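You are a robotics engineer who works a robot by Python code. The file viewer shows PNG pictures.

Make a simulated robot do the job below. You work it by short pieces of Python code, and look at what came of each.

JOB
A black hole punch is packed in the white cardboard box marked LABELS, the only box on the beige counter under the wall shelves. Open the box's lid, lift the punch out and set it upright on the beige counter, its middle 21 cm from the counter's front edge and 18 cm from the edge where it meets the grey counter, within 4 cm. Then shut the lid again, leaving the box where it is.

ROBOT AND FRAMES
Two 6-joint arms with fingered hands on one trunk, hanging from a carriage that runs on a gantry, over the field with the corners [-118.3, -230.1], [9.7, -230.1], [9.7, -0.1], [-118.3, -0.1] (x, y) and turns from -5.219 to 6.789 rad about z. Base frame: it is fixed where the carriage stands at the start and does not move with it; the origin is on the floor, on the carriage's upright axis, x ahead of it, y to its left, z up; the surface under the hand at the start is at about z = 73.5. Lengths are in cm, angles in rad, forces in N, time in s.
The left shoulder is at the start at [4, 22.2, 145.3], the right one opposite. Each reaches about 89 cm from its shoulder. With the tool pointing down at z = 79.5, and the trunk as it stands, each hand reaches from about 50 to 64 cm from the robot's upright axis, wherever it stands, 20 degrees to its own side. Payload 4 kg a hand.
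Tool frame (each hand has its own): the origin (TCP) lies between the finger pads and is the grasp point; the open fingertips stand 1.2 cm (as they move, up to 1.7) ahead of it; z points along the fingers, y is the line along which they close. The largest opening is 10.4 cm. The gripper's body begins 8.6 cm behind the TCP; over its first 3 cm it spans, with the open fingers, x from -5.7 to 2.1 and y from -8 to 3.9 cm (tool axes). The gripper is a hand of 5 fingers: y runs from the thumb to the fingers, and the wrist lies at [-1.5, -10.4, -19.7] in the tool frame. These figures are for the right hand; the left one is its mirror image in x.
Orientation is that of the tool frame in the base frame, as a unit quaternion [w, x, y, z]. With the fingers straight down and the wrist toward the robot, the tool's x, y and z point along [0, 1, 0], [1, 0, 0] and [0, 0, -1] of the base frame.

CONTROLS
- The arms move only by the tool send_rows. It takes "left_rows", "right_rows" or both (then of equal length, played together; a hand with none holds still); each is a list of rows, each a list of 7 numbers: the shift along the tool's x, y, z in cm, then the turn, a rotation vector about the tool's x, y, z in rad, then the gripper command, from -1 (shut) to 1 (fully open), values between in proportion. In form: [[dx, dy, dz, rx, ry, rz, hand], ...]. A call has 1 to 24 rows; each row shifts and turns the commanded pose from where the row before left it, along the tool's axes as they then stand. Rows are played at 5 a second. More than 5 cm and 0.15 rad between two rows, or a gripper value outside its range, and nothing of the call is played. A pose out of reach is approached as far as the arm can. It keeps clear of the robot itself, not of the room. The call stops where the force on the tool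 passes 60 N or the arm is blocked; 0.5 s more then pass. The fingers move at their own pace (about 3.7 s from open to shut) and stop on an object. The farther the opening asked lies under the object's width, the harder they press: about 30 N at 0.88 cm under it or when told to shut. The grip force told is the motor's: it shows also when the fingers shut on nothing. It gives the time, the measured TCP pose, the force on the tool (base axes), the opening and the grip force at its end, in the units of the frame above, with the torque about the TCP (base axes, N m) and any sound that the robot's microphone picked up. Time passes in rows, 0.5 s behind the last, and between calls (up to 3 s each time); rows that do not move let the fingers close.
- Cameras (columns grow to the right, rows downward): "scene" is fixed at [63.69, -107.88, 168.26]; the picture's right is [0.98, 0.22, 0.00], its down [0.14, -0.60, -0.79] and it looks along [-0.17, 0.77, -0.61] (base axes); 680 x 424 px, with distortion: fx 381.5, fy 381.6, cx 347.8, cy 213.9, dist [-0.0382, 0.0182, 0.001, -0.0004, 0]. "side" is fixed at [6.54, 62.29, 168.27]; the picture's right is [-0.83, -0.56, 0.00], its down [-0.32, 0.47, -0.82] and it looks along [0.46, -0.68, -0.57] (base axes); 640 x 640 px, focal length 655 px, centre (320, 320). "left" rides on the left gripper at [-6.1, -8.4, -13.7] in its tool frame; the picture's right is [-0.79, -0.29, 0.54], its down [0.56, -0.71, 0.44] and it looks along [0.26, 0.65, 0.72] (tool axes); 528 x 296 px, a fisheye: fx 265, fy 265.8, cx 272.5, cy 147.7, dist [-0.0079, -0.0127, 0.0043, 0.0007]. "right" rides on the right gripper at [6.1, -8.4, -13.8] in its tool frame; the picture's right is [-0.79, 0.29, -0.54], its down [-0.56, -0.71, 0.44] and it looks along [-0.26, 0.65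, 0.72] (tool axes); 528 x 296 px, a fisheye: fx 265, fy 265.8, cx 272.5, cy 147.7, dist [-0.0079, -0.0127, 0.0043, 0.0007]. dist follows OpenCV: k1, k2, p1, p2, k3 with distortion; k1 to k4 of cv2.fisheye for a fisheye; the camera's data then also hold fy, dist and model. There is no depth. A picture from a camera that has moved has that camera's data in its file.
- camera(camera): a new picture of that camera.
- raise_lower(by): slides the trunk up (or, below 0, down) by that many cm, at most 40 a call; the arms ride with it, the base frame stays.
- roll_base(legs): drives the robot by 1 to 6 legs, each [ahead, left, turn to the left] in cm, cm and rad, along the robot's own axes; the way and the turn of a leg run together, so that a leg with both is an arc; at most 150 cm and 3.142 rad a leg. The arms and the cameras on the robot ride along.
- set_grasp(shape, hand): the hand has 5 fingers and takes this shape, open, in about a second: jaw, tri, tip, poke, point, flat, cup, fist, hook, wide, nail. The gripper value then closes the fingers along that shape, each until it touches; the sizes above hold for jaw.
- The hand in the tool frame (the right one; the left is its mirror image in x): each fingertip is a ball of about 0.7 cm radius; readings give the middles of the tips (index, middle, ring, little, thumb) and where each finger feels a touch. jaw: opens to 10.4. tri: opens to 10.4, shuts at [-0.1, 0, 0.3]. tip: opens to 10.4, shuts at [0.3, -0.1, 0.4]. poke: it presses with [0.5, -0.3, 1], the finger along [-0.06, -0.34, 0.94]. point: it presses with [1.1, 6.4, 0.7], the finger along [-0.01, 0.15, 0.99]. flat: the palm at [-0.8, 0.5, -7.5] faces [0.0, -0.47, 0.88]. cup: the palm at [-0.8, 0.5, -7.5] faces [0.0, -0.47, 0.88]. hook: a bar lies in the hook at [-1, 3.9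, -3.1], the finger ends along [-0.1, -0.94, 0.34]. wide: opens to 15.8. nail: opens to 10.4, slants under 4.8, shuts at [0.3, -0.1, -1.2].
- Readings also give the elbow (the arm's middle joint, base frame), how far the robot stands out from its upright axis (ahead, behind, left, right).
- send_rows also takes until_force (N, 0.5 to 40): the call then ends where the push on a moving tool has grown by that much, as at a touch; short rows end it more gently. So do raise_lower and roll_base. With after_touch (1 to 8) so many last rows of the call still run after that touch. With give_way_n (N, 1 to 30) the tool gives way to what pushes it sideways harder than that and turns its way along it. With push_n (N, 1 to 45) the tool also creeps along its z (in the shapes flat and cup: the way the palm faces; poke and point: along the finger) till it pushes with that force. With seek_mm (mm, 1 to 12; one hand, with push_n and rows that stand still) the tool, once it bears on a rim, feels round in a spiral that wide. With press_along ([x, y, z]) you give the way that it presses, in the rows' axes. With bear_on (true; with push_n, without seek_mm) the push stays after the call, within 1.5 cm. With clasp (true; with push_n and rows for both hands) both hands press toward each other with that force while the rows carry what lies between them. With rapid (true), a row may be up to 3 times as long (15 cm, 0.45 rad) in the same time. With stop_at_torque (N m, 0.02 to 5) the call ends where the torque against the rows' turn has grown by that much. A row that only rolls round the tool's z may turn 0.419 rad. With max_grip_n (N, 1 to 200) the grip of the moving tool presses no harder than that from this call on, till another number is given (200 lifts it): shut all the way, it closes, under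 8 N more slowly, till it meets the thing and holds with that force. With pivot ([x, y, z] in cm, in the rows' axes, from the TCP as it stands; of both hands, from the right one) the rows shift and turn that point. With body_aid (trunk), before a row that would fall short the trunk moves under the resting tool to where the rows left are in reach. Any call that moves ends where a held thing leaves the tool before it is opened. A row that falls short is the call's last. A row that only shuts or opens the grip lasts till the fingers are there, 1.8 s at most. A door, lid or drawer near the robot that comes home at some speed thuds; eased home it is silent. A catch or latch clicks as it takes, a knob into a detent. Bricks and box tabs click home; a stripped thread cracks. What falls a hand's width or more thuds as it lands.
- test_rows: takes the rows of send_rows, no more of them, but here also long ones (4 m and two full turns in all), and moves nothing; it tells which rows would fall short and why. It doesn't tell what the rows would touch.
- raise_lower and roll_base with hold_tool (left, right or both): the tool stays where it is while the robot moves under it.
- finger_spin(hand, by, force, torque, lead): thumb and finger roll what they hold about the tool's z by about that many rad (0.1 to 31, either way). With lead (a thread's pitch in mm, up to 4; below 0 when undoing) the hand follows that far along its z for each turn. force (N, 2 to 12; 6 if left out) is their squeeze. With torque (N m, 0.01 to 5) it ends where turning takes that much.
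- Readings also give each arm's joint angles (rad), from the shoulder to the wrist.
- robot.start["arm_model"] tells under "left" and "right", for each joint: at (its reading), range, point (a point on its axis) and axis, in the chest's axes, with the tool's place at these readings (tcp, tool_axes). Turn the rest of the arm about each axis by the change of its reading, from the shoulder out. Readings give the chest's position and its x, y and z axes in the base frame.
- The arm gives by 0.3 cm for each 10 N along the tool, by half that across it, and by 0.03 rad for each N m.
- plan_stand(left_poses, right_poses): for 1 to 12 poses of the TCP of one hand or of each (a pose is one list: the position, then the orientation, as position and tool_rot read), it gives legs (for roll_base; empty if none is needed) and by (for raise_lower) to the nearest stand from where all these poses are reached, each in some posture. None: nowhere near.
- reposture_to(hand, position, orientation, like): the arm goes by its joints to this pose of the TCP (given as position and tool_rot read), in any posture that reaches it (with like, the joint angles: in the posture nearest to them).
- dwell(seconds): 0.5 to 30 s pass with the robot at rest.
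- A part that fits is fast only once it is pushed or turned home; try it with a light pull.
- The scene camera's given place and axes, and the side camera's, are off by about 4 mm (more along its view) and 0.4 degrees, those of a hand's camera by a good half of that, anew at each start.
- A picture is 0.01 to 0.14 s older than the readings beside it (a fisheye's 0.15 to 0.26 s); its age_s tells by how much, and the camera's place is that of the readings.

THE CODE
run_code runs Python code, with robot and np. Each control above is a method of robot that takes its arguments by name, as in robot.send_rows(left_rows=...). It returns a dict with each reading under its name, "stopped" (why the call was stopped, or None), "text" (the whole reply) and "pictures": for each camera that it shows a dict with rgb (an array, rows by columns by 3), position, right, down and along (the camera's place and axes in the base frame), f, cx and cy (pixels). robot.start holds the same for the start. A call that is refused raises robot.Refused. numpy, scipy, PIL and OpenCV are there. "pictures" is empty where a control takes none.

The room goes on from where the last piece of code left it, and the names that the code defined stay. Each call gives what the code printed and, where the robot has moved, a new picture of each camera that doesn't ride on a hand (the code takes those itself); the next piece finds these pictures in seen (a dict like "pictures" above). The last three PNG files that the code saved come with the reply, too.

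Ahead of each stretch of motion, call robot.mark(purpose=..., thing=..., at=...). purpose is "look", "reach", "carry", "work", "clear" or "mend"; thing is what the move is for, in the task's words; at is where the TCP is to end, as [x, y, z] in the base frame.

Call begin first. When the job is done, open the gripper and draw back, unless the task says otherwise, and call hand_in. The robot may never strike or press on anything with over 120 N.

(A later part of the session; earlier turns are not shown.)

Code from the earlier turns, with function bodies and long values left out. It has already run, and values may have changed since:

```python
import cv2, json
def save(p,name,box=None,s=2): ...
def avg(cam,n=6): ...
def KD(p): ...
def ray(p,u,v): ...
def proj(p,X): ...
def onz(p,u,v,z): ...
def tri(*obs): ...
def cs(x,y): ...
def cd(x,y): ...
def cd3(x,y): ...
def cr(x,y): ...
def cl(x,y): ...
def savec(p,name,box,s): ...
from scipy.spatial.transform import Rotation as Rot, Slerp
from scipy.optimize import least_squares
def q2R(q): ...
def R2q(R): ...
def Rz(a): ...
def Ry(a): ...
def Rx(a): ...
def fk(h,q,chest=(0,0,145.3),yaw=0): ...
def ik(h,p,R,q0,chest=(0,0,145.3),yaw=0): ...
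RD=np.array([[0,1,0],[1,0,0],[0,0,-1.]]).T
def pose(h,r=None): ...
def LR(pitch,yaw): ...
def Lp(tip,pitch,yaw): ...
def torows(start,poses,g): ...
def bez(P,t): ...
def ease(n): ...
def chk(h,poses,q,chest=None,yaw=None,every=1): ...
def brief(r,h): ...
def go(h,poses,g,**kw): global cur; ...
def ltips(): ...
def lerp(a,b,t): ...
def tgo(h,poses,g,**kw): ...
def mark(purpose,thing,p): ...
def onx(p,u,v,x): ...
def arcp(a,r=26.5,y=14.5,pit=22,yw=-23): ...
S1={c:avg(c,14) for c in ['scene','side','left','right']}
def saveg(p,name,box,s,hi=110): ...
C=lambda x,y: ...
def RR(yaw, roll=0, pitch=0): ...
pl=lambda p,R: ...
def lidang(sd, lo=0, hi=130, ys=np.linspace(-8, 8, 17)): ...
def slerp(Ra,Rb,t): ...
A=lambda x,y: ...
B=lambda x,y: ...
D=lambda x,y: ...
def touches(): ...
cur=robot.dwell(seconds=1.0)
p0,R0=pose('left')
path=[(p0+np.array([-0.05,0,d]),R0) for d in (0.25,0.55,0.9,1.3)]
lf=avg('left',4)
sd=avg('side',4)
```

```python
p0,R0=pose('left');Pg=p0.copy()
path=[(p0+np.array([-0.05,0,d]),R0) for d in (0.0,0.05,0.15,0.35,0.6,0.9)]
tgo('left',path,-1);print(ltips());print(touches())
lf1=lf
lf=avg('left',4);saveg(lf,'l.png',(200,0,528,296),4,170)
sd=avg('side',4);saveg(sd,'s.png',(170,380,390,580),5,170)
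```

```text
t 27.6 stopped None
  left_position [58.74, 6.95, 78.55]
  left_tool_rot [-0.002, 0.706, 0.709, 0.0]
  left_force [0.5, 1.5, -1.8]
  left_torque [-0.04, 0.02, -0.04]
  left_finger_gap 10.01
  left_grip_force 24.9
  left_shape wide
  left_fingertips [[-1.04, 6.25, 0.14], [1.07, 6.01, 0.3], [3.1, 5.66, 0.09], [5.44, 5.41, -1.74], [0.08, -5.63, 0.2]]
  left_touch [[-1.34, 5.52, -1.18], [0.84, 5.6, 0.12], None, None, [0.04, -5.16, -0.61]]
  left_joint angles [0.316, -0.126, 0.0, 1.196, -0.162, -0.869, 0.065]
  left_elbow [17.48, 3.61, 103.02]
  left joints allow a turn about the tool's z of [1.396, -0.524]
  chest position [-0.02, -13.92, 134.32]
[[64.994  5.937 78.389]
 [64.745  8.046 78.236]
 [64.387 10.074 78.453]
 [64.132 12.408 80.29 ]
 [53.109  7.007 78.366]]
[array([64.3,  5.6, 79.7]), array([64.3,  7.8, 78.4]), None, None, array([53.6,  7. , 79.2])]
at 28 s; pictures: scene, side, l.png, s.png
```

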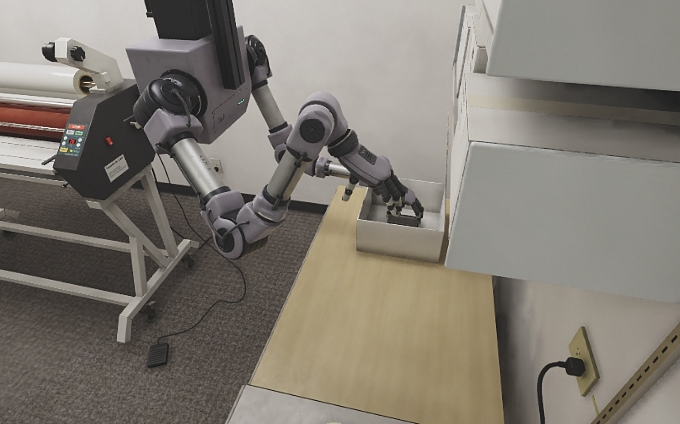

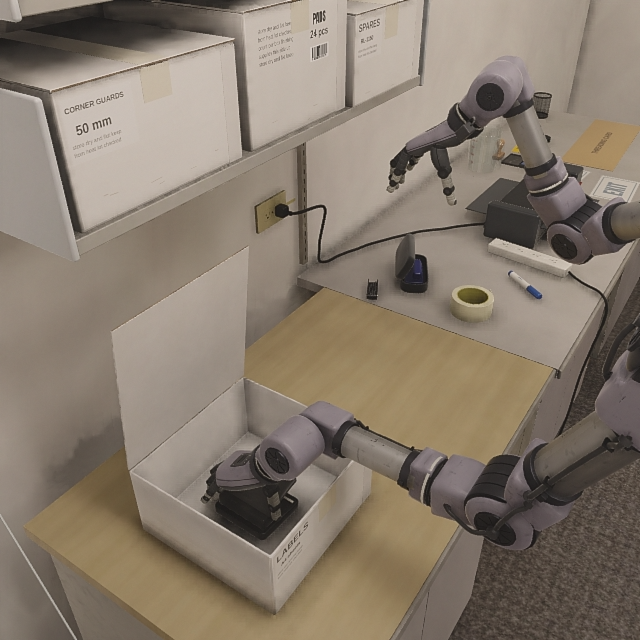

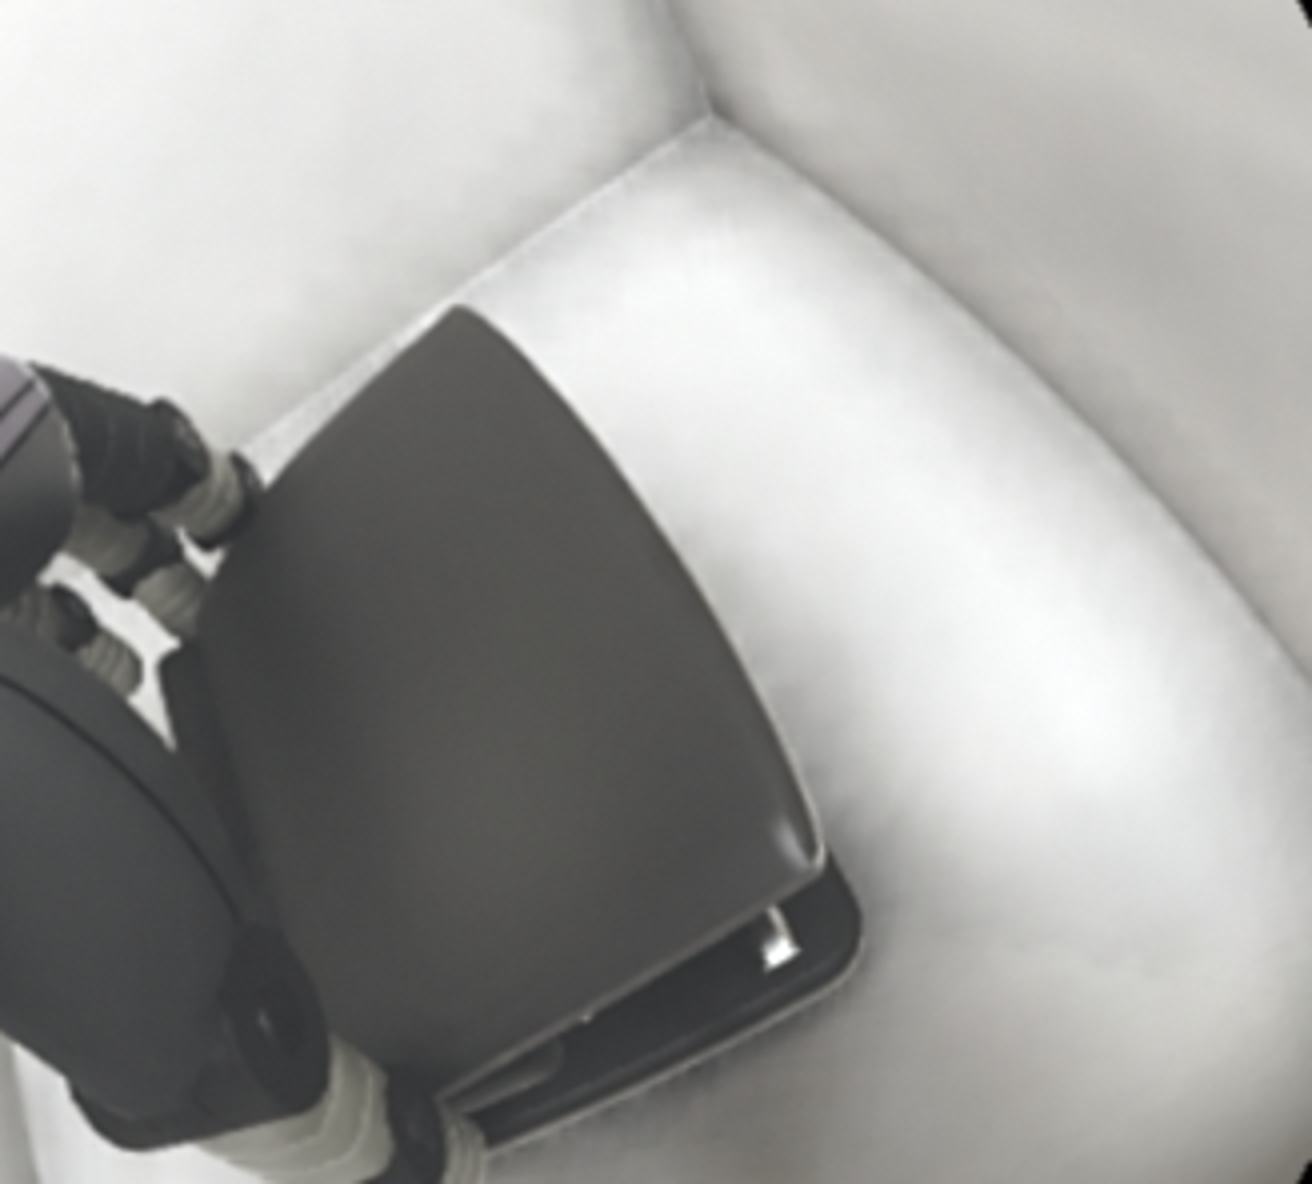

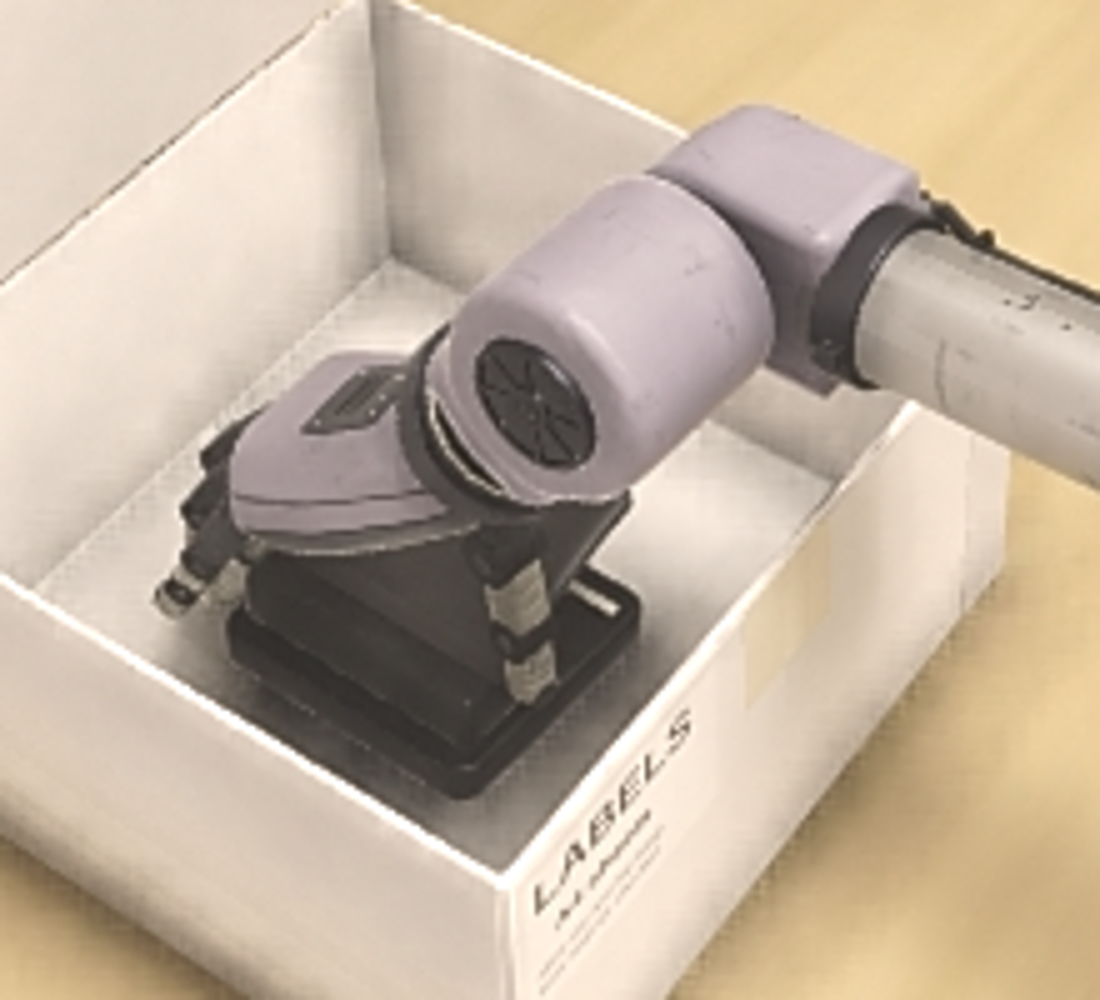

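```python
p0,R0=pose('left')
path=[(p0+np.array([0,0,d]),R0) for d in (0.3,0.75,1.3,1.9)]
tgo('left',path,-1);print(ltips());print(touches())
lf2=lf
lf=avg('left',4);saveg(lf,'l.png',(200,0,528,296),4,170)
sd=avg('side',4);saveg(sd,'s.png',(170,380,390,580),5,170)
```

```text
t 29.6 stopped None
  left_position [58.81, 7.02, 80.5]
  left_tool_rot [-0.002, 0.706, 0.709, 0.0]
  left_force [0.5, 0.3, -4.2]
  left_torque [0.06, 0.03, 0.01]
  left_finger_gap 10.12
  left_grip_force 25.0
  left_shape wide
  left_fingertips [[-1.04, 6.25, 0.14], [1.07, 6.01, 0.3], [3.1, 5.66, 0.09], [5.44, 5.41, -1.74], [0.13, -5.58, 0.21]]
  left_touch [[-1.18, 5.78, -1.03], [0.77, 5.62, 0.08], None, None, [0.02, -5.08, -0.49]]
  left_joint angles [0.312, -0.131, 0.0, 1.265, -0.161, -0.935, 0.052]
  left_elbow [17.69, 3.82, 102.47]
  left joints allow a turn about the tool's z of [1.396, -0.349]
  chest position [-0.02, -13.94, 134.32]
[[65.064  6.007 80.339]
 [64.815  8.116 80.186]
 [64.457 10.144 80.403]
 [64.202 12.478 82.24 ]
 [53.229  7.127 80.306]]
[array([64.6,  5.9, 81.5]), array([64.4,  7.8, 80.4]), None, None, array([53.7,  7. , 81. ])]
at 30 s; pictures: scene, side, l.png, s.png
```

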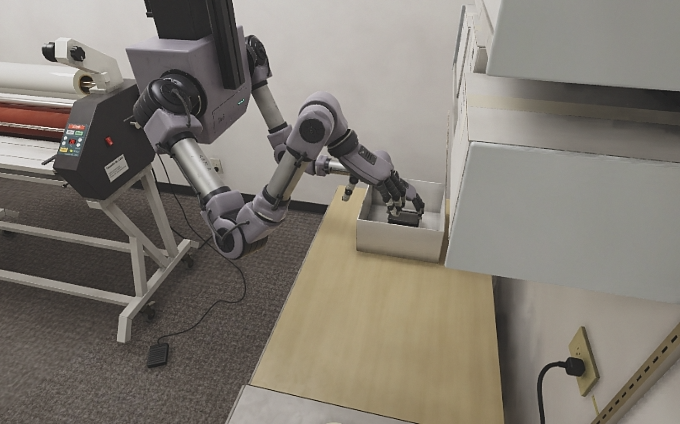

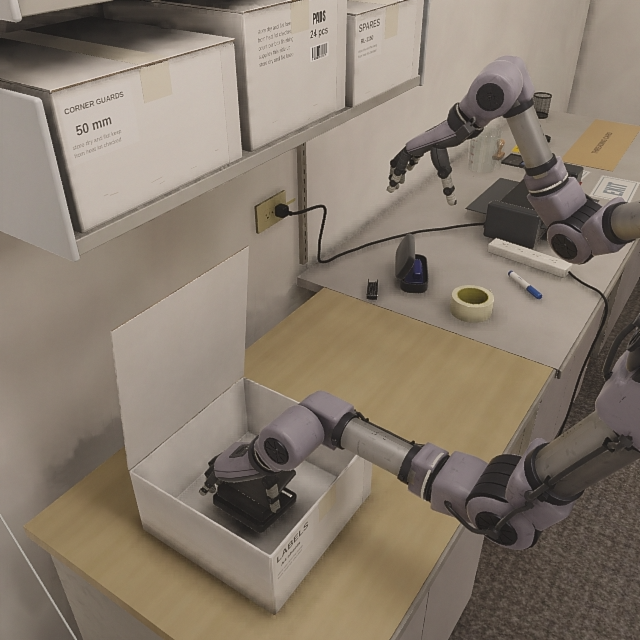

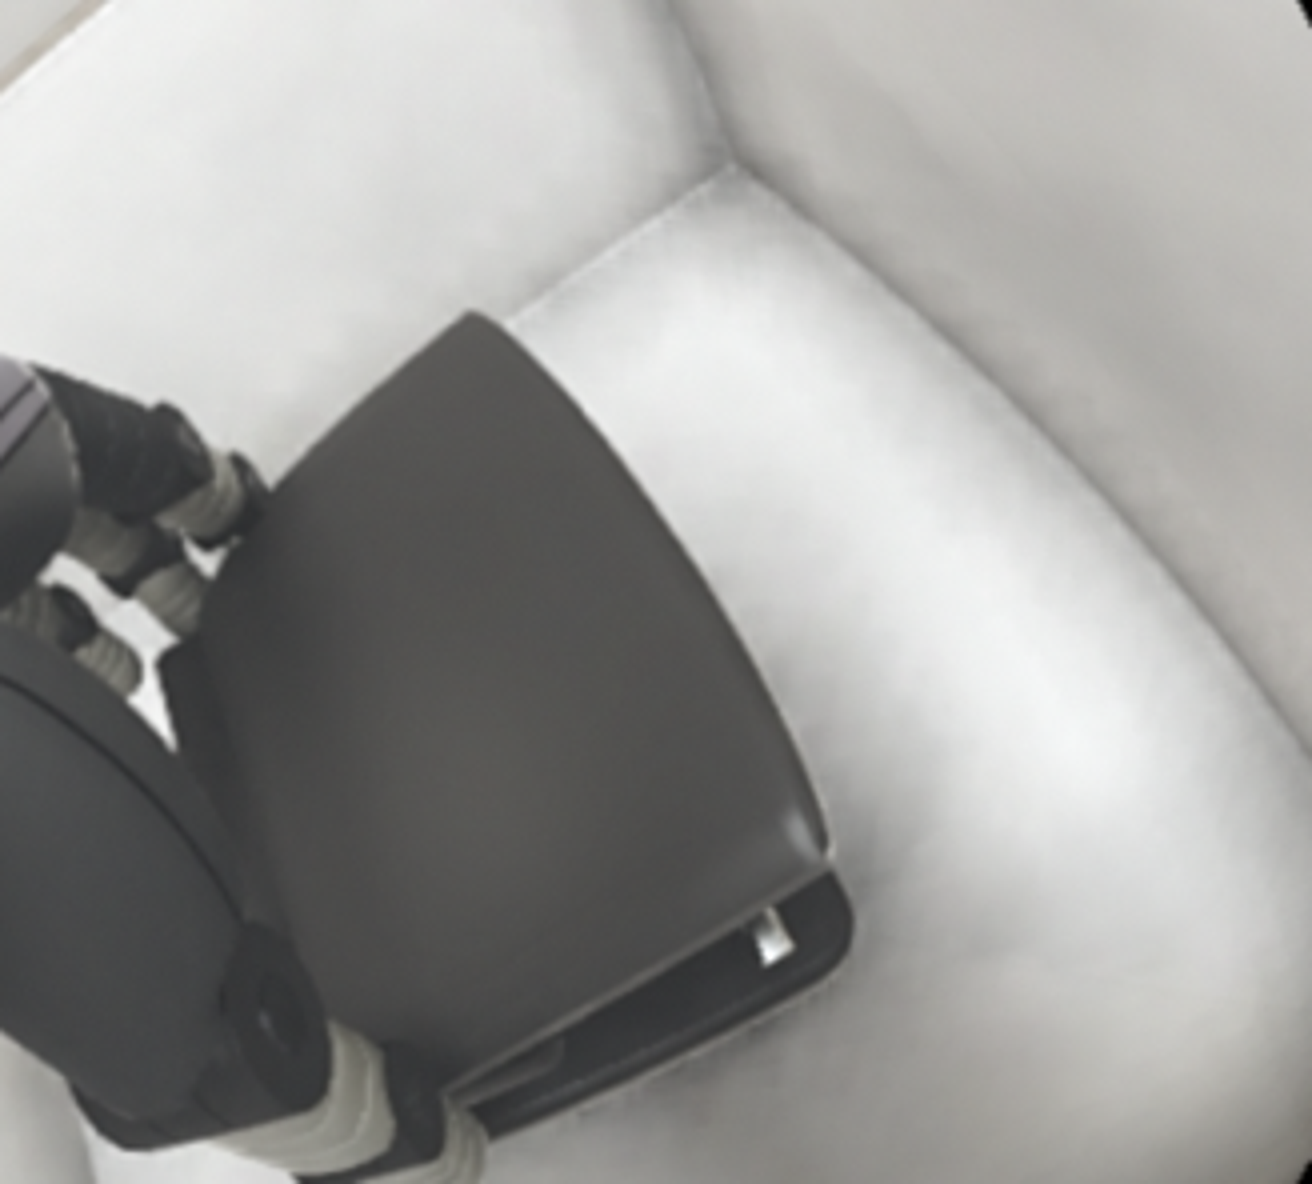

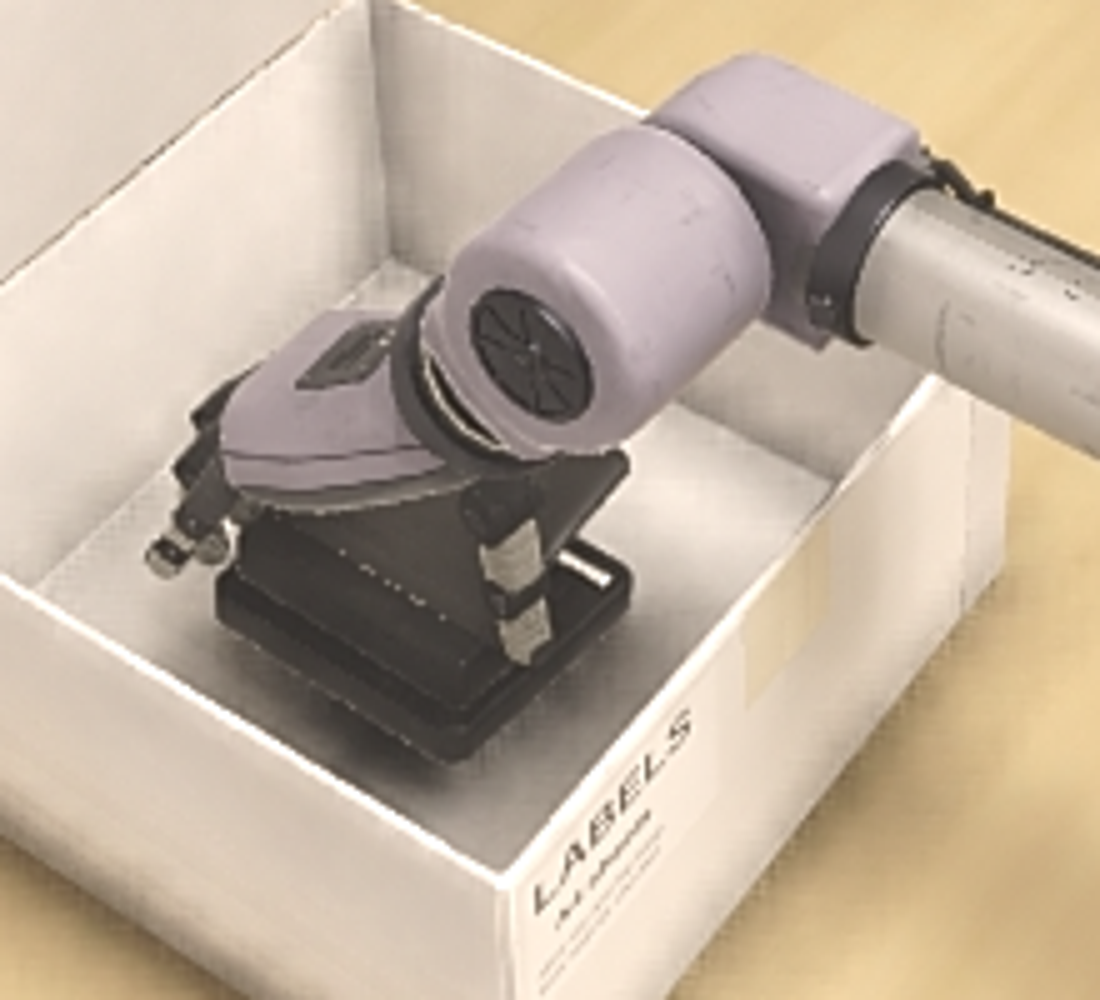

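```python
FP=np.array([[64.33,0.64,80.34],[53.57,0.67,80.6],[53.81,1.25,75.4],[63.82,9.16,77.07]])
def flow(a,b):
    ga,gb=[np.clip(np.asarray(p['rgb']).mean(2)*1.5,0,255).astype(np.uint8) for p in (a,b)]
    pts=np.array([[470,312],[828,858],[775,953],[160,660]],np.float32)/4+[200,0]
    pts=pts.astype(np.float32).reshape(-1,1,2)
    n,_,_=cv2.calcOpticalFlowPyrLK(ga,gb,pts,None,winSize=(11,11),maxLevel=1)
    return (n-pts).reshape(-1,2).round(2).tolist()
lf3=lf;print(flow(lf3,avg('left',4)))
p0,R0=pose('left')
path=[(bez([p0,(58.8,7,88),(58,7.2,93),(55,7.5,95.2)],t),R0) for t in ease(9)]
mark('carry','hole punch',path[-1][0])
tgo('left',path,-1);print(touches())
lf=avg('left',4);saveg(lf,'l.png',(200,0,528,296),4,170);print(flow(lf3,lf))
sd=avg('side',4);print(lidang(sd,60,100))
```

```text
[[0.03999999910593033, 0.2199999988079071], [-0.03999999910593033, 0.1899999976158142], [-0.0, 0.019999999552965164], [0.029999999329447746, 0.07000000029802322]]
t 32.1 stopped None
  left_position [55.04, 7.44, 95.23]
  left_tool_rot [-0.001, 0.706, 0.709, 0.001]
  left_force [0.4, 0.5, -3.8]
  left_torque [0.04, 0.06, -0.03]
  left_finger_gap 10.07
  left_grip_force 25.2
  left_shape wide
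  left_fingertips [[-1.04, 6.25, 0.14], [1.07, 6.01, 0.3], [3.1, 5.66, 0.09], [5.44, 5.41, -1.74], [0.13, -5.58, 0.21]]
  left_touch [[-1.16, 5.71, -1.09], [0.93, 5.55, 0.08], None, None, [-0.03, -5.1, -0.52]]
  left_joint angles [0.286, -0.187, 0.0, 1.794, -0.182, -1.431, -0.04]
  left_elbow [16.16, 1.62, 102.73]
  left joints allow a turn about the tool's z of [1.745, 0.0]
  chest position [-0.02, -13.94, 134.32]
[array([60.8,  6.3, 96.3]), array([60.6,  8.4, 95.2]), None, None, array([49.9,  7.4, 95.7])]
[[0.009999999776482582, 0.4399999976158142], [0.5400000214576721, 0.8999999761581421], [0.4399999976158142, -0.4099999964237213], [0.23000000417232513, 0.3400000035762787]]
(np.float64(84.3), 14.1)
at 32 s; pictures: scene, side, l.png
```

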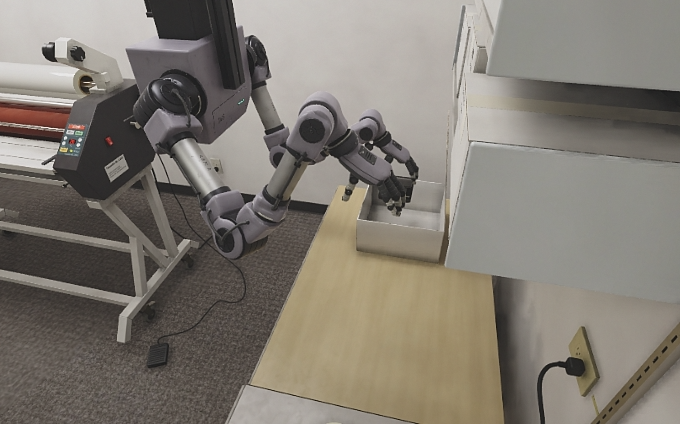

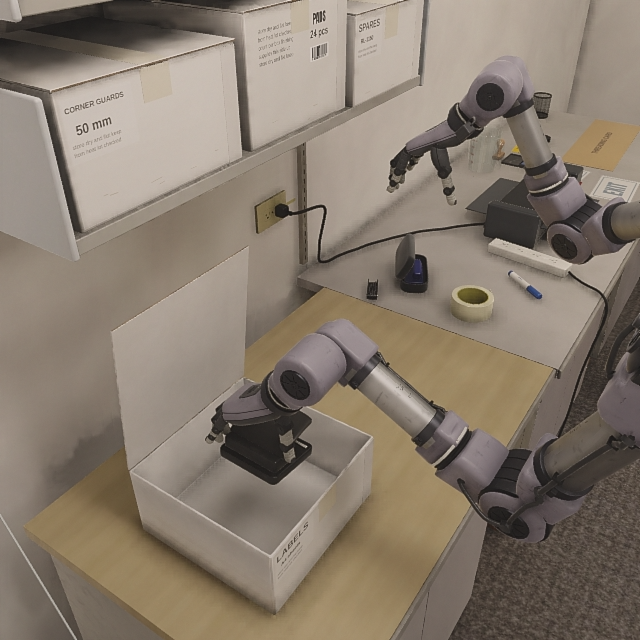

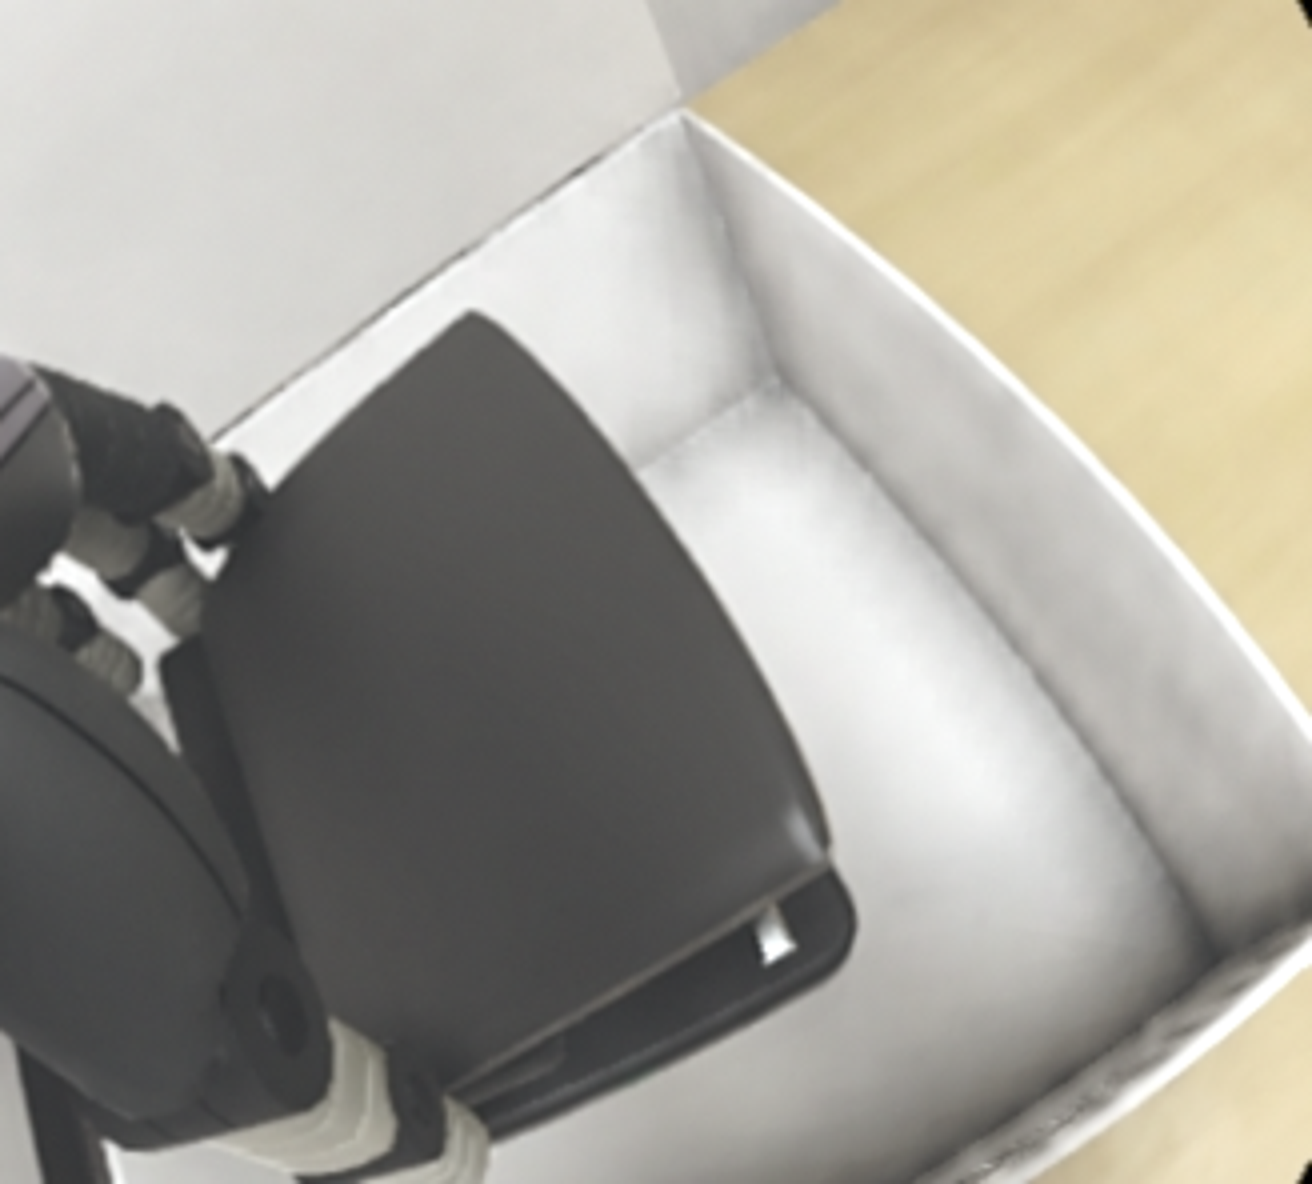

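```python
from scipy.ndimage import map_coordinates
def profile(p,pts):
    uv=proj(p,pts);a=np.asarray(p['rgb'],float)
    return map_coordinates((a[...,0]-a[...,2])/(a.sum(2)+1),[uv[:,1],uv[:,0]],order=1)
def edge(p,pts,s):
    v=profile(p,pts);m=(v[:8].mean()+v[-8:].mean())/2;i=np.where(np.diff(np.sign(v-m)))[0];return s[i].round(2)
for nm in('scene','side'):
    p=S1[nm]
    s=np.arange(-68,-60,.05);print(nm,'junction',[edge(p,[(x,y,73.5) for y in s],s) for x in (35,48,60)])
    s=np.arange(24,31,.05);print(nm,'front',[edge(p,[(x,y,73.5) for x in s],s) for y in (-58,-46,-35)])
# punch pose in hand
def fitpose(obs):
    c=np.array([58.8,5.05,73.9])
    def f(x):
        X=(FP-c)@Rot.from_rotvec(x[:3]).as_matrix().T+x[3:]
        return np.concatenate([proj(o[0],X[i])[0]-o[1:] for i,o in obs])
    s=least_squares(f,np.r_[0,0,0,pose('left')[0]+[0,-2,-4]]);return s.x,np.abs(s.fun).max()
E=lambda p,x,y:(p,200+x/4-.5,y/4-.5)
x0,e0=fitpose([(0,E(lf1,420,291)),(1,E(lf1,812,862)),(2,E(lf1,800,945)),(3,E(lf1,160,680))]);print(np.degrees(x0[:3]),x0[3:],e0)
x1,e1=fitpose([(0,E(lf,470,311)),(1,E(lf,828,858)),(2,E(lf,778,953)),(3,E(lf,160,660))]);print(np.degrees(x1[:3]),x1[3:],e1)
```

```text
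scene junction [array([-65.]), array([-65.]), array([-65.05])]
scene front [array([28.05]), array([27.95]), array([28.15])]
side junction [array([-64.65]), array([-64.65]), array([-64.4])]
side front [array([28.]), array([27.85]), array([25.35, 25.45, 28.  ])]
[ 0.283 -0.667  0.591] [58.47   5.12  74.251] 1.0271762612803457
[ 7.511 -0.927 -1.033] [55.054  6.057 91.054] 0.5730769508805906
at 32 s; pictures: none, as the robot has not moved
```

```python
TG=np.array([48.6,-44.8,77.8])
mark('carry','hole punch',TG)
cur=robot.roll_base(legs=[[0,-52.5,0]]);brief(cur,'left')
lf=avg('left',3);fl=np.array(flow(lf3,lf));print(fl.round(1))
assert cur['stopped'] is None and np.abs(fl).max()<3
p0,R0=pose('left');RP=Rz(np.radians(1.2))@Rx(np.radians(-7.0))@RD
path=[(bez([p0,(50.5,-44.8,91),TG+[0,0,7],TG+[0,0,1.2]],t),slerp(R0,RP,t)) for t in ease(10)]
tgo('left',path,-1)
lf=avg('left',4);saveg(lf,'l.png',(200,0,528,296),4,170);print(np.array(flow(lf3,lf)).round(1))
sc=avg('scene',4);saveg(sc,'s.png',(280,230,420,370),7,200)
```

```text
t 35.7 stopped None
  left_position [55.19, -44.88, 95.18]
  left_tool_rot [-0.002, 0.706, 0.709, 0.0]
  left_force [0.0, 0.8, -3.4]
  left_torque [0.06, 0.02, 0.0]
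  left_finger_gap 10.07
  left_grip_force 25.1
  left_shape wide
  left_fingertips [[-1.04, 6.25, 0.14], [1.02, 6.01, 0.37], [3.1, 5.66, 0.09], [5.44, 5.41, -1.74], [0.13, -5.58, 0.21]]
  left_touch [[-1.17, 5.6, -0.94], [0.96, 5.58, 0.08], None, None, [0.03, -5.05, -0.48]]
  left_joint angles [0.286, -0.187, 0.0, 1.794, -0.182, -1.431, -0.04]
  left_elbow [16.63, -50.5, 102.41]
  chest position [0.03, -66.45, 134.38]
[[ 0.1 -0.1]
 [-0.   1.3]
 [ 1.1  0.1]
 [ 0.3  0.5]]
t 39.0 stopped None
  left_position [48.46, -44.99, 79.11]
  left_tool_rot [0.043, 0.699, 0.713, -0.04]
  left_force [0.6, 0.0, -3.2]
  left_torque [0.06, 0.02, 0.01]
  left_finger_gap 10.04
  left_grip_force 25.6
  left_shape wide
  left_fingertips [[-1.04, 6.25, 0.14], [1.02, 6.01, 0.37], [3.1, 5.66, 0.09], [5.44, 5.41, -1.74], [0.13, -5.58, 0.21]]
  left_touch [[-1.17, 5.54, -0.94], [0.9, 5.54, 0.14], None, None, [0.01, -4.99, -0.48]]
  left_joint angles [-0.002, -0.096, 0.0, 1.639, 0.009, -0.988, 0.021]
  left_elbow [7.13, -47.46, 100.09]
  left joints allow a turn about the tool's z of [2.967, -0.349]
  chest position [0.04, -66.46, 134.38]
[[0.5 0.8]
 [0.4 0.3]
 [0.6 0.6]
 [0.2 0.4]]
at 39 s; pictures: scene, side, l.png, s.png
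```

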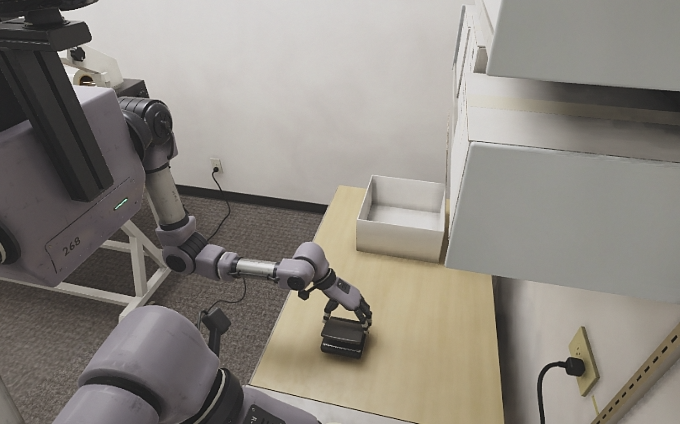

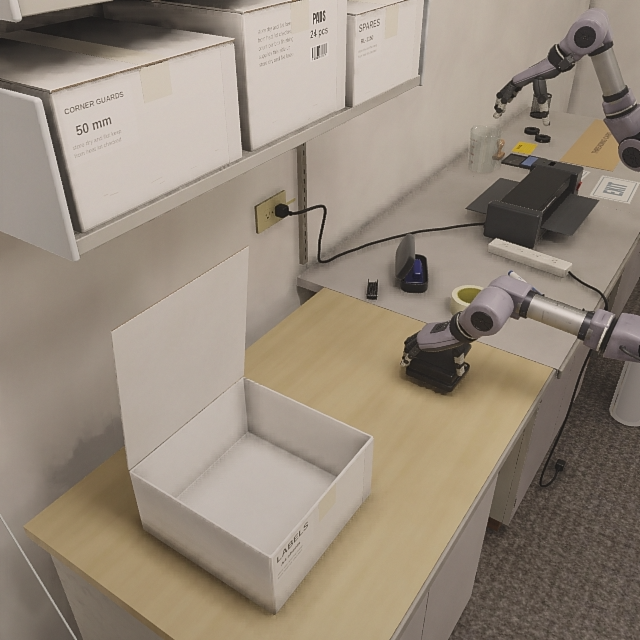

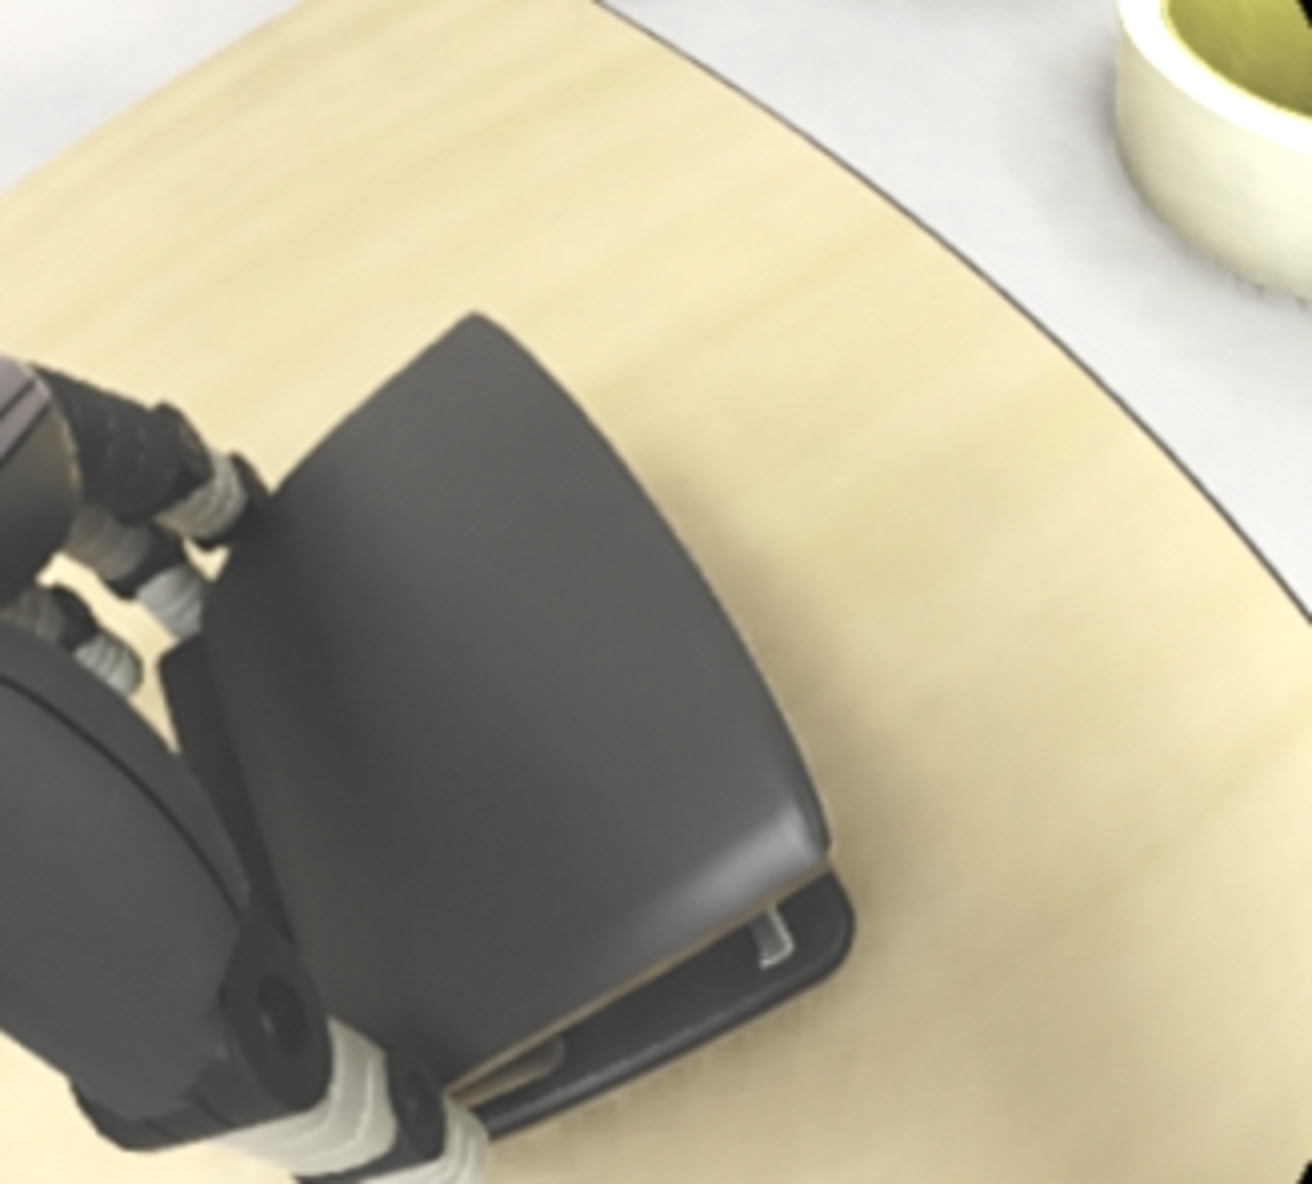

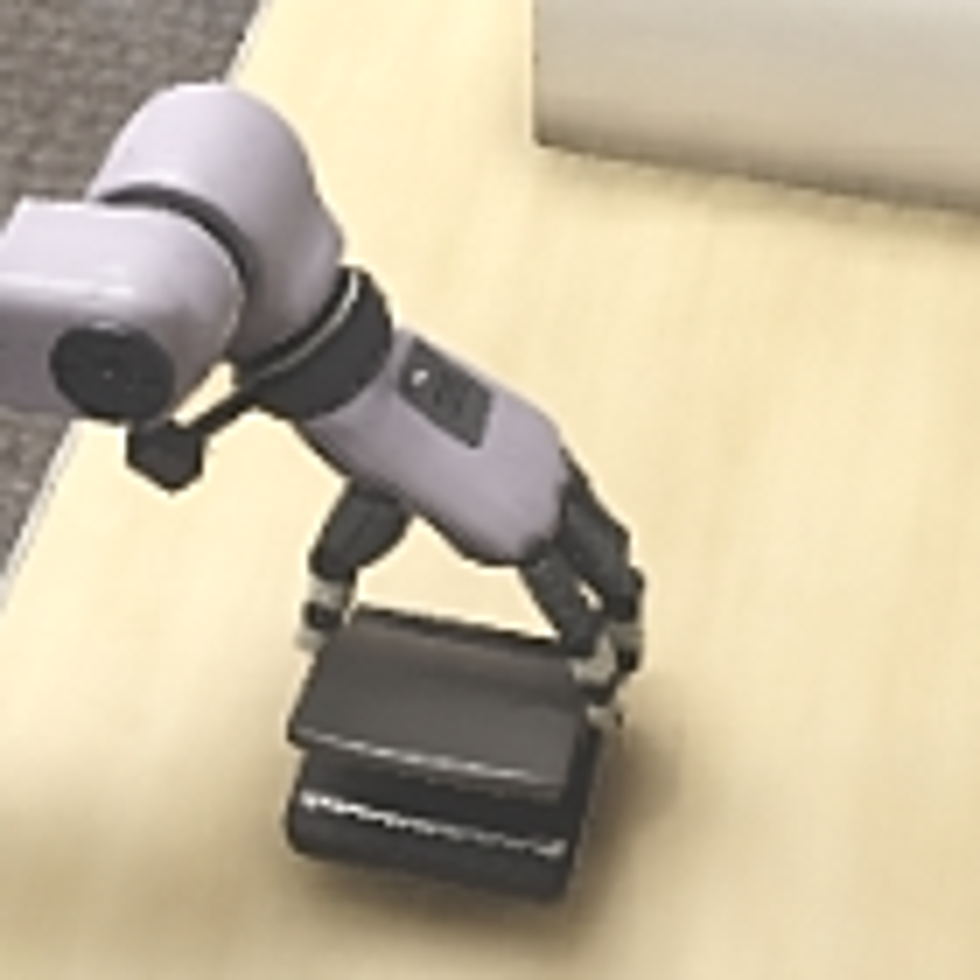

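```python
print('junction by hand cam',[onz(*E(lf,*u),73.5).round(1) for u in [(600,2),(1000,290),(1310,620)]])
p0,R0=pose('left')
path=[(np.array([48.55,-44.85,z]),RP) for z in (78.7,78.35,78.1,77.9,77.7,77.5,77.3,77.1,76.9)]
tgo('left',path,-1,until_force=4)
lf=avg('left',4);print(np.array(flow(lf3,lf)).round(1))
```

```text
junction by hand cam [array([ 75.5, -64.4,  73.5]), array([ 54.4, -64.4,  73.5]), array([ 43.2, -64.4,  73.5])]
t 41.0 stopped stopped in row 8 (left hand): the force on the tool changed by as much as was asked; the commanded pose now lies on the row's line, as far along as the tool got
  left_position [48.54, -44.76, 77.62]
  left_tool_rot [0.044, 0.7, 0.711, -0.043]
  left_force [0.3, 1.4, -2.6]
  left_torque [0.03, 0.11, 0.0]
  left_finger_gap 10.05
  left_grip_force 25.2
  left_shape wide
  left_fingertips [[-1.04, 6.25, 0.14], [1.02, 6.01, 0.37], [3.1, 5.66, 0.09], [5.44, 5.41, -1.74], [0.0, -5.64, 0.16]]
  left_touch [[-1.18, 5.58, -1.03], [0.9, 5.56, 0.23], None, None, [-0.07, -4.93, -0.51]]
  left_joint angles [0.005, -0.084, 0.0, 1.59, 0.028, -0.948, 0.023]
  left_elbow [7.22, -47.05, 99.85]
  left joints allow a turn about the tool's z of [2.443, -0.349]
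  chest position [0.04, -66.45, 134.37]
  stopped in row 8 (left hand) the force on the tool changed by as much as was asked; the commanded pose now lies on the row's line, as far along as the tool got
[[-0.3  0.2]
 [ 0.5 -1.5]
 [ 1.6 -0.4]
 [ 0.5  0.6]]
at 41 s; pictures: scene, side
```

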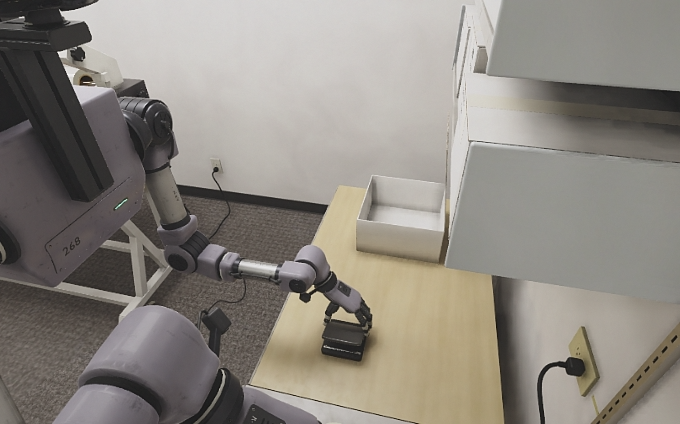

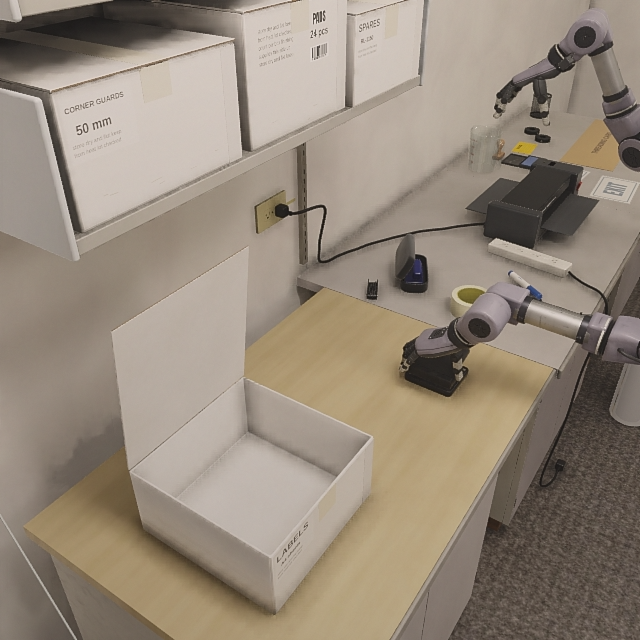

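```python
def lidpose(th,P,r=26.2,n=0,y=-3,yaw=0):
    a=np.radians(th)
    return np.array([73-r*np.cos(a)+n*np.sin(a),y,88+r*np.sin(a)+n*np.cos(a)]),LR(P,yaw)
p0,R0=pose('left')
pe,Re=lidpose(83.6,20,y=-44.0)
up=[(p0+[0,0,d],R0) for d in (1.0,3.0,6.0)]
ts=np.array([.09,.19,.29,.39,.49,.59,.69,.78,.86,.93,.98,1])
up+=[(bez([p0+[0,0,6],p0+[1,0,20],pe],t),slerp(R0,Re,t)) for t in ts]
chk('left',up,cur['left_joint angles'],every=4)
print(np.linalg.norm(np.array(torows(pose('left'),up,1))[:,:3],axis=1).round(1))
mark('clear','hole punch',p0+[0,0,6])
cur=robot.send_rows(left_rows=[[0,0,0.15,0,0,0,-1],[0,0,0,0,0,0,0.68]]);brief(cur,'left')
assert cur['left_finger_gap']>12.5
mark('reach',"box's lid",lidpose(83.6,20)[0])
tgo('left',up,[0.68]*3+[-0.47]*12)
sc=avg('scene',4);saveg(sc,'s.png',(230,290,420,424),7,230)
```

```text
0 [ 48.5 -44.8  78.6] [-0.   -0.09  0.    1.63  0.02 -0.98  0.02] 0.0 el [  7. -47. 100.] wr [ 38. -41.  98.]
4 [ 49.6 -44.7  89. ] [ 0.03 -0.13  0.    1.91 -0.03 -1.22  0.  ] 0.0 el [  8. -49. 100.] wr [ 38. -41. 108.]
8 [ 56.5 -44.5 101. ] [ 0.27 -0.17  0.    1.95 -0.11 -1.36 -0.03] 0.0 el [ 16. -50. 102.] wr [ 42. -42. 118.]
12 [ 67.3 -44.1 111.8] [ 0.62 -0.14  0.    1.69 -0.13 -1.35 -0.01] 0.0 el [ 26. -49. 108.] wr [ 51. -42. 127.]
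14 [ 70.1 -44.  114. ] [ 0.71 -0.13  0.    1.6  -0.13 -1.31 -0.  ] 0.0 el [ 29. -48. 111.] wr [ 54. -42. 129.]
[1.  2.  3.  2.6 3.  3.1 3.3 3.6 3.8 4.1 4.  3.7 3.4 2.6 1. ]
t 42.9 stopped None
  left_position [48.65, -44.64, 77.48]
  left_tool_rot [0.046, 0.699, 0.712, -0.043]
  left_force [-0.3, 0.1, 0.1]
  left_torque [0.0, -0.01, 0.03]
  left_finger_gap 13.56
  left_grip_force 0.2
  left_shape wide
  left_fingertips [[-1.31, 7.52, -0.89], [1.04, 7.41, -0.53], [3.32, 7.31, -0.81], [5.64, 6.23, -2.29], [-0.02, -7.51, -0.41]]
  left_joint angles [0.003, -0.082, 0.0, 1.583, 0.03, -0.935, 0.021]
  left_elbow [7.06, -46.97, 99.96]
  left joints allow a turn about the tool's z of [2.443, -0.349]
  chest position [0.06, -66.45, 134.38]
t 46.4 stopped None
  left_position [70.17, -44.05, 114.01]
  left_tool_rot [0.121, 0.695, 0.699, 0.121]
  left_force [0.0, 0.6, 0.2]
  left_torque [-0.02, 0.01, 0.01]
  left_finger_gap 4.27
  left_grip_force 0.1
  left_shape wide
  left_fingertips [[-0.8, 2.83, 0.44], [1.0, 2.84, 0.37], [2.82, 2.75, 0.05], [4.95, 2.94, -1.19], [-0.06, -2.92, 0.3]]
  left_joint angles [0.719, -0.131, 0.0, 1.583, -0.136, -1.312, 0.003]
  left_elbow [28.52, -48.61, 110.75]
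  left joints allow a turn about the tool's z of [2.094, -2.269]
  chest position [0.05, -66.45, 134.38]
at 46 s; pictures: scene, side, s.png
```

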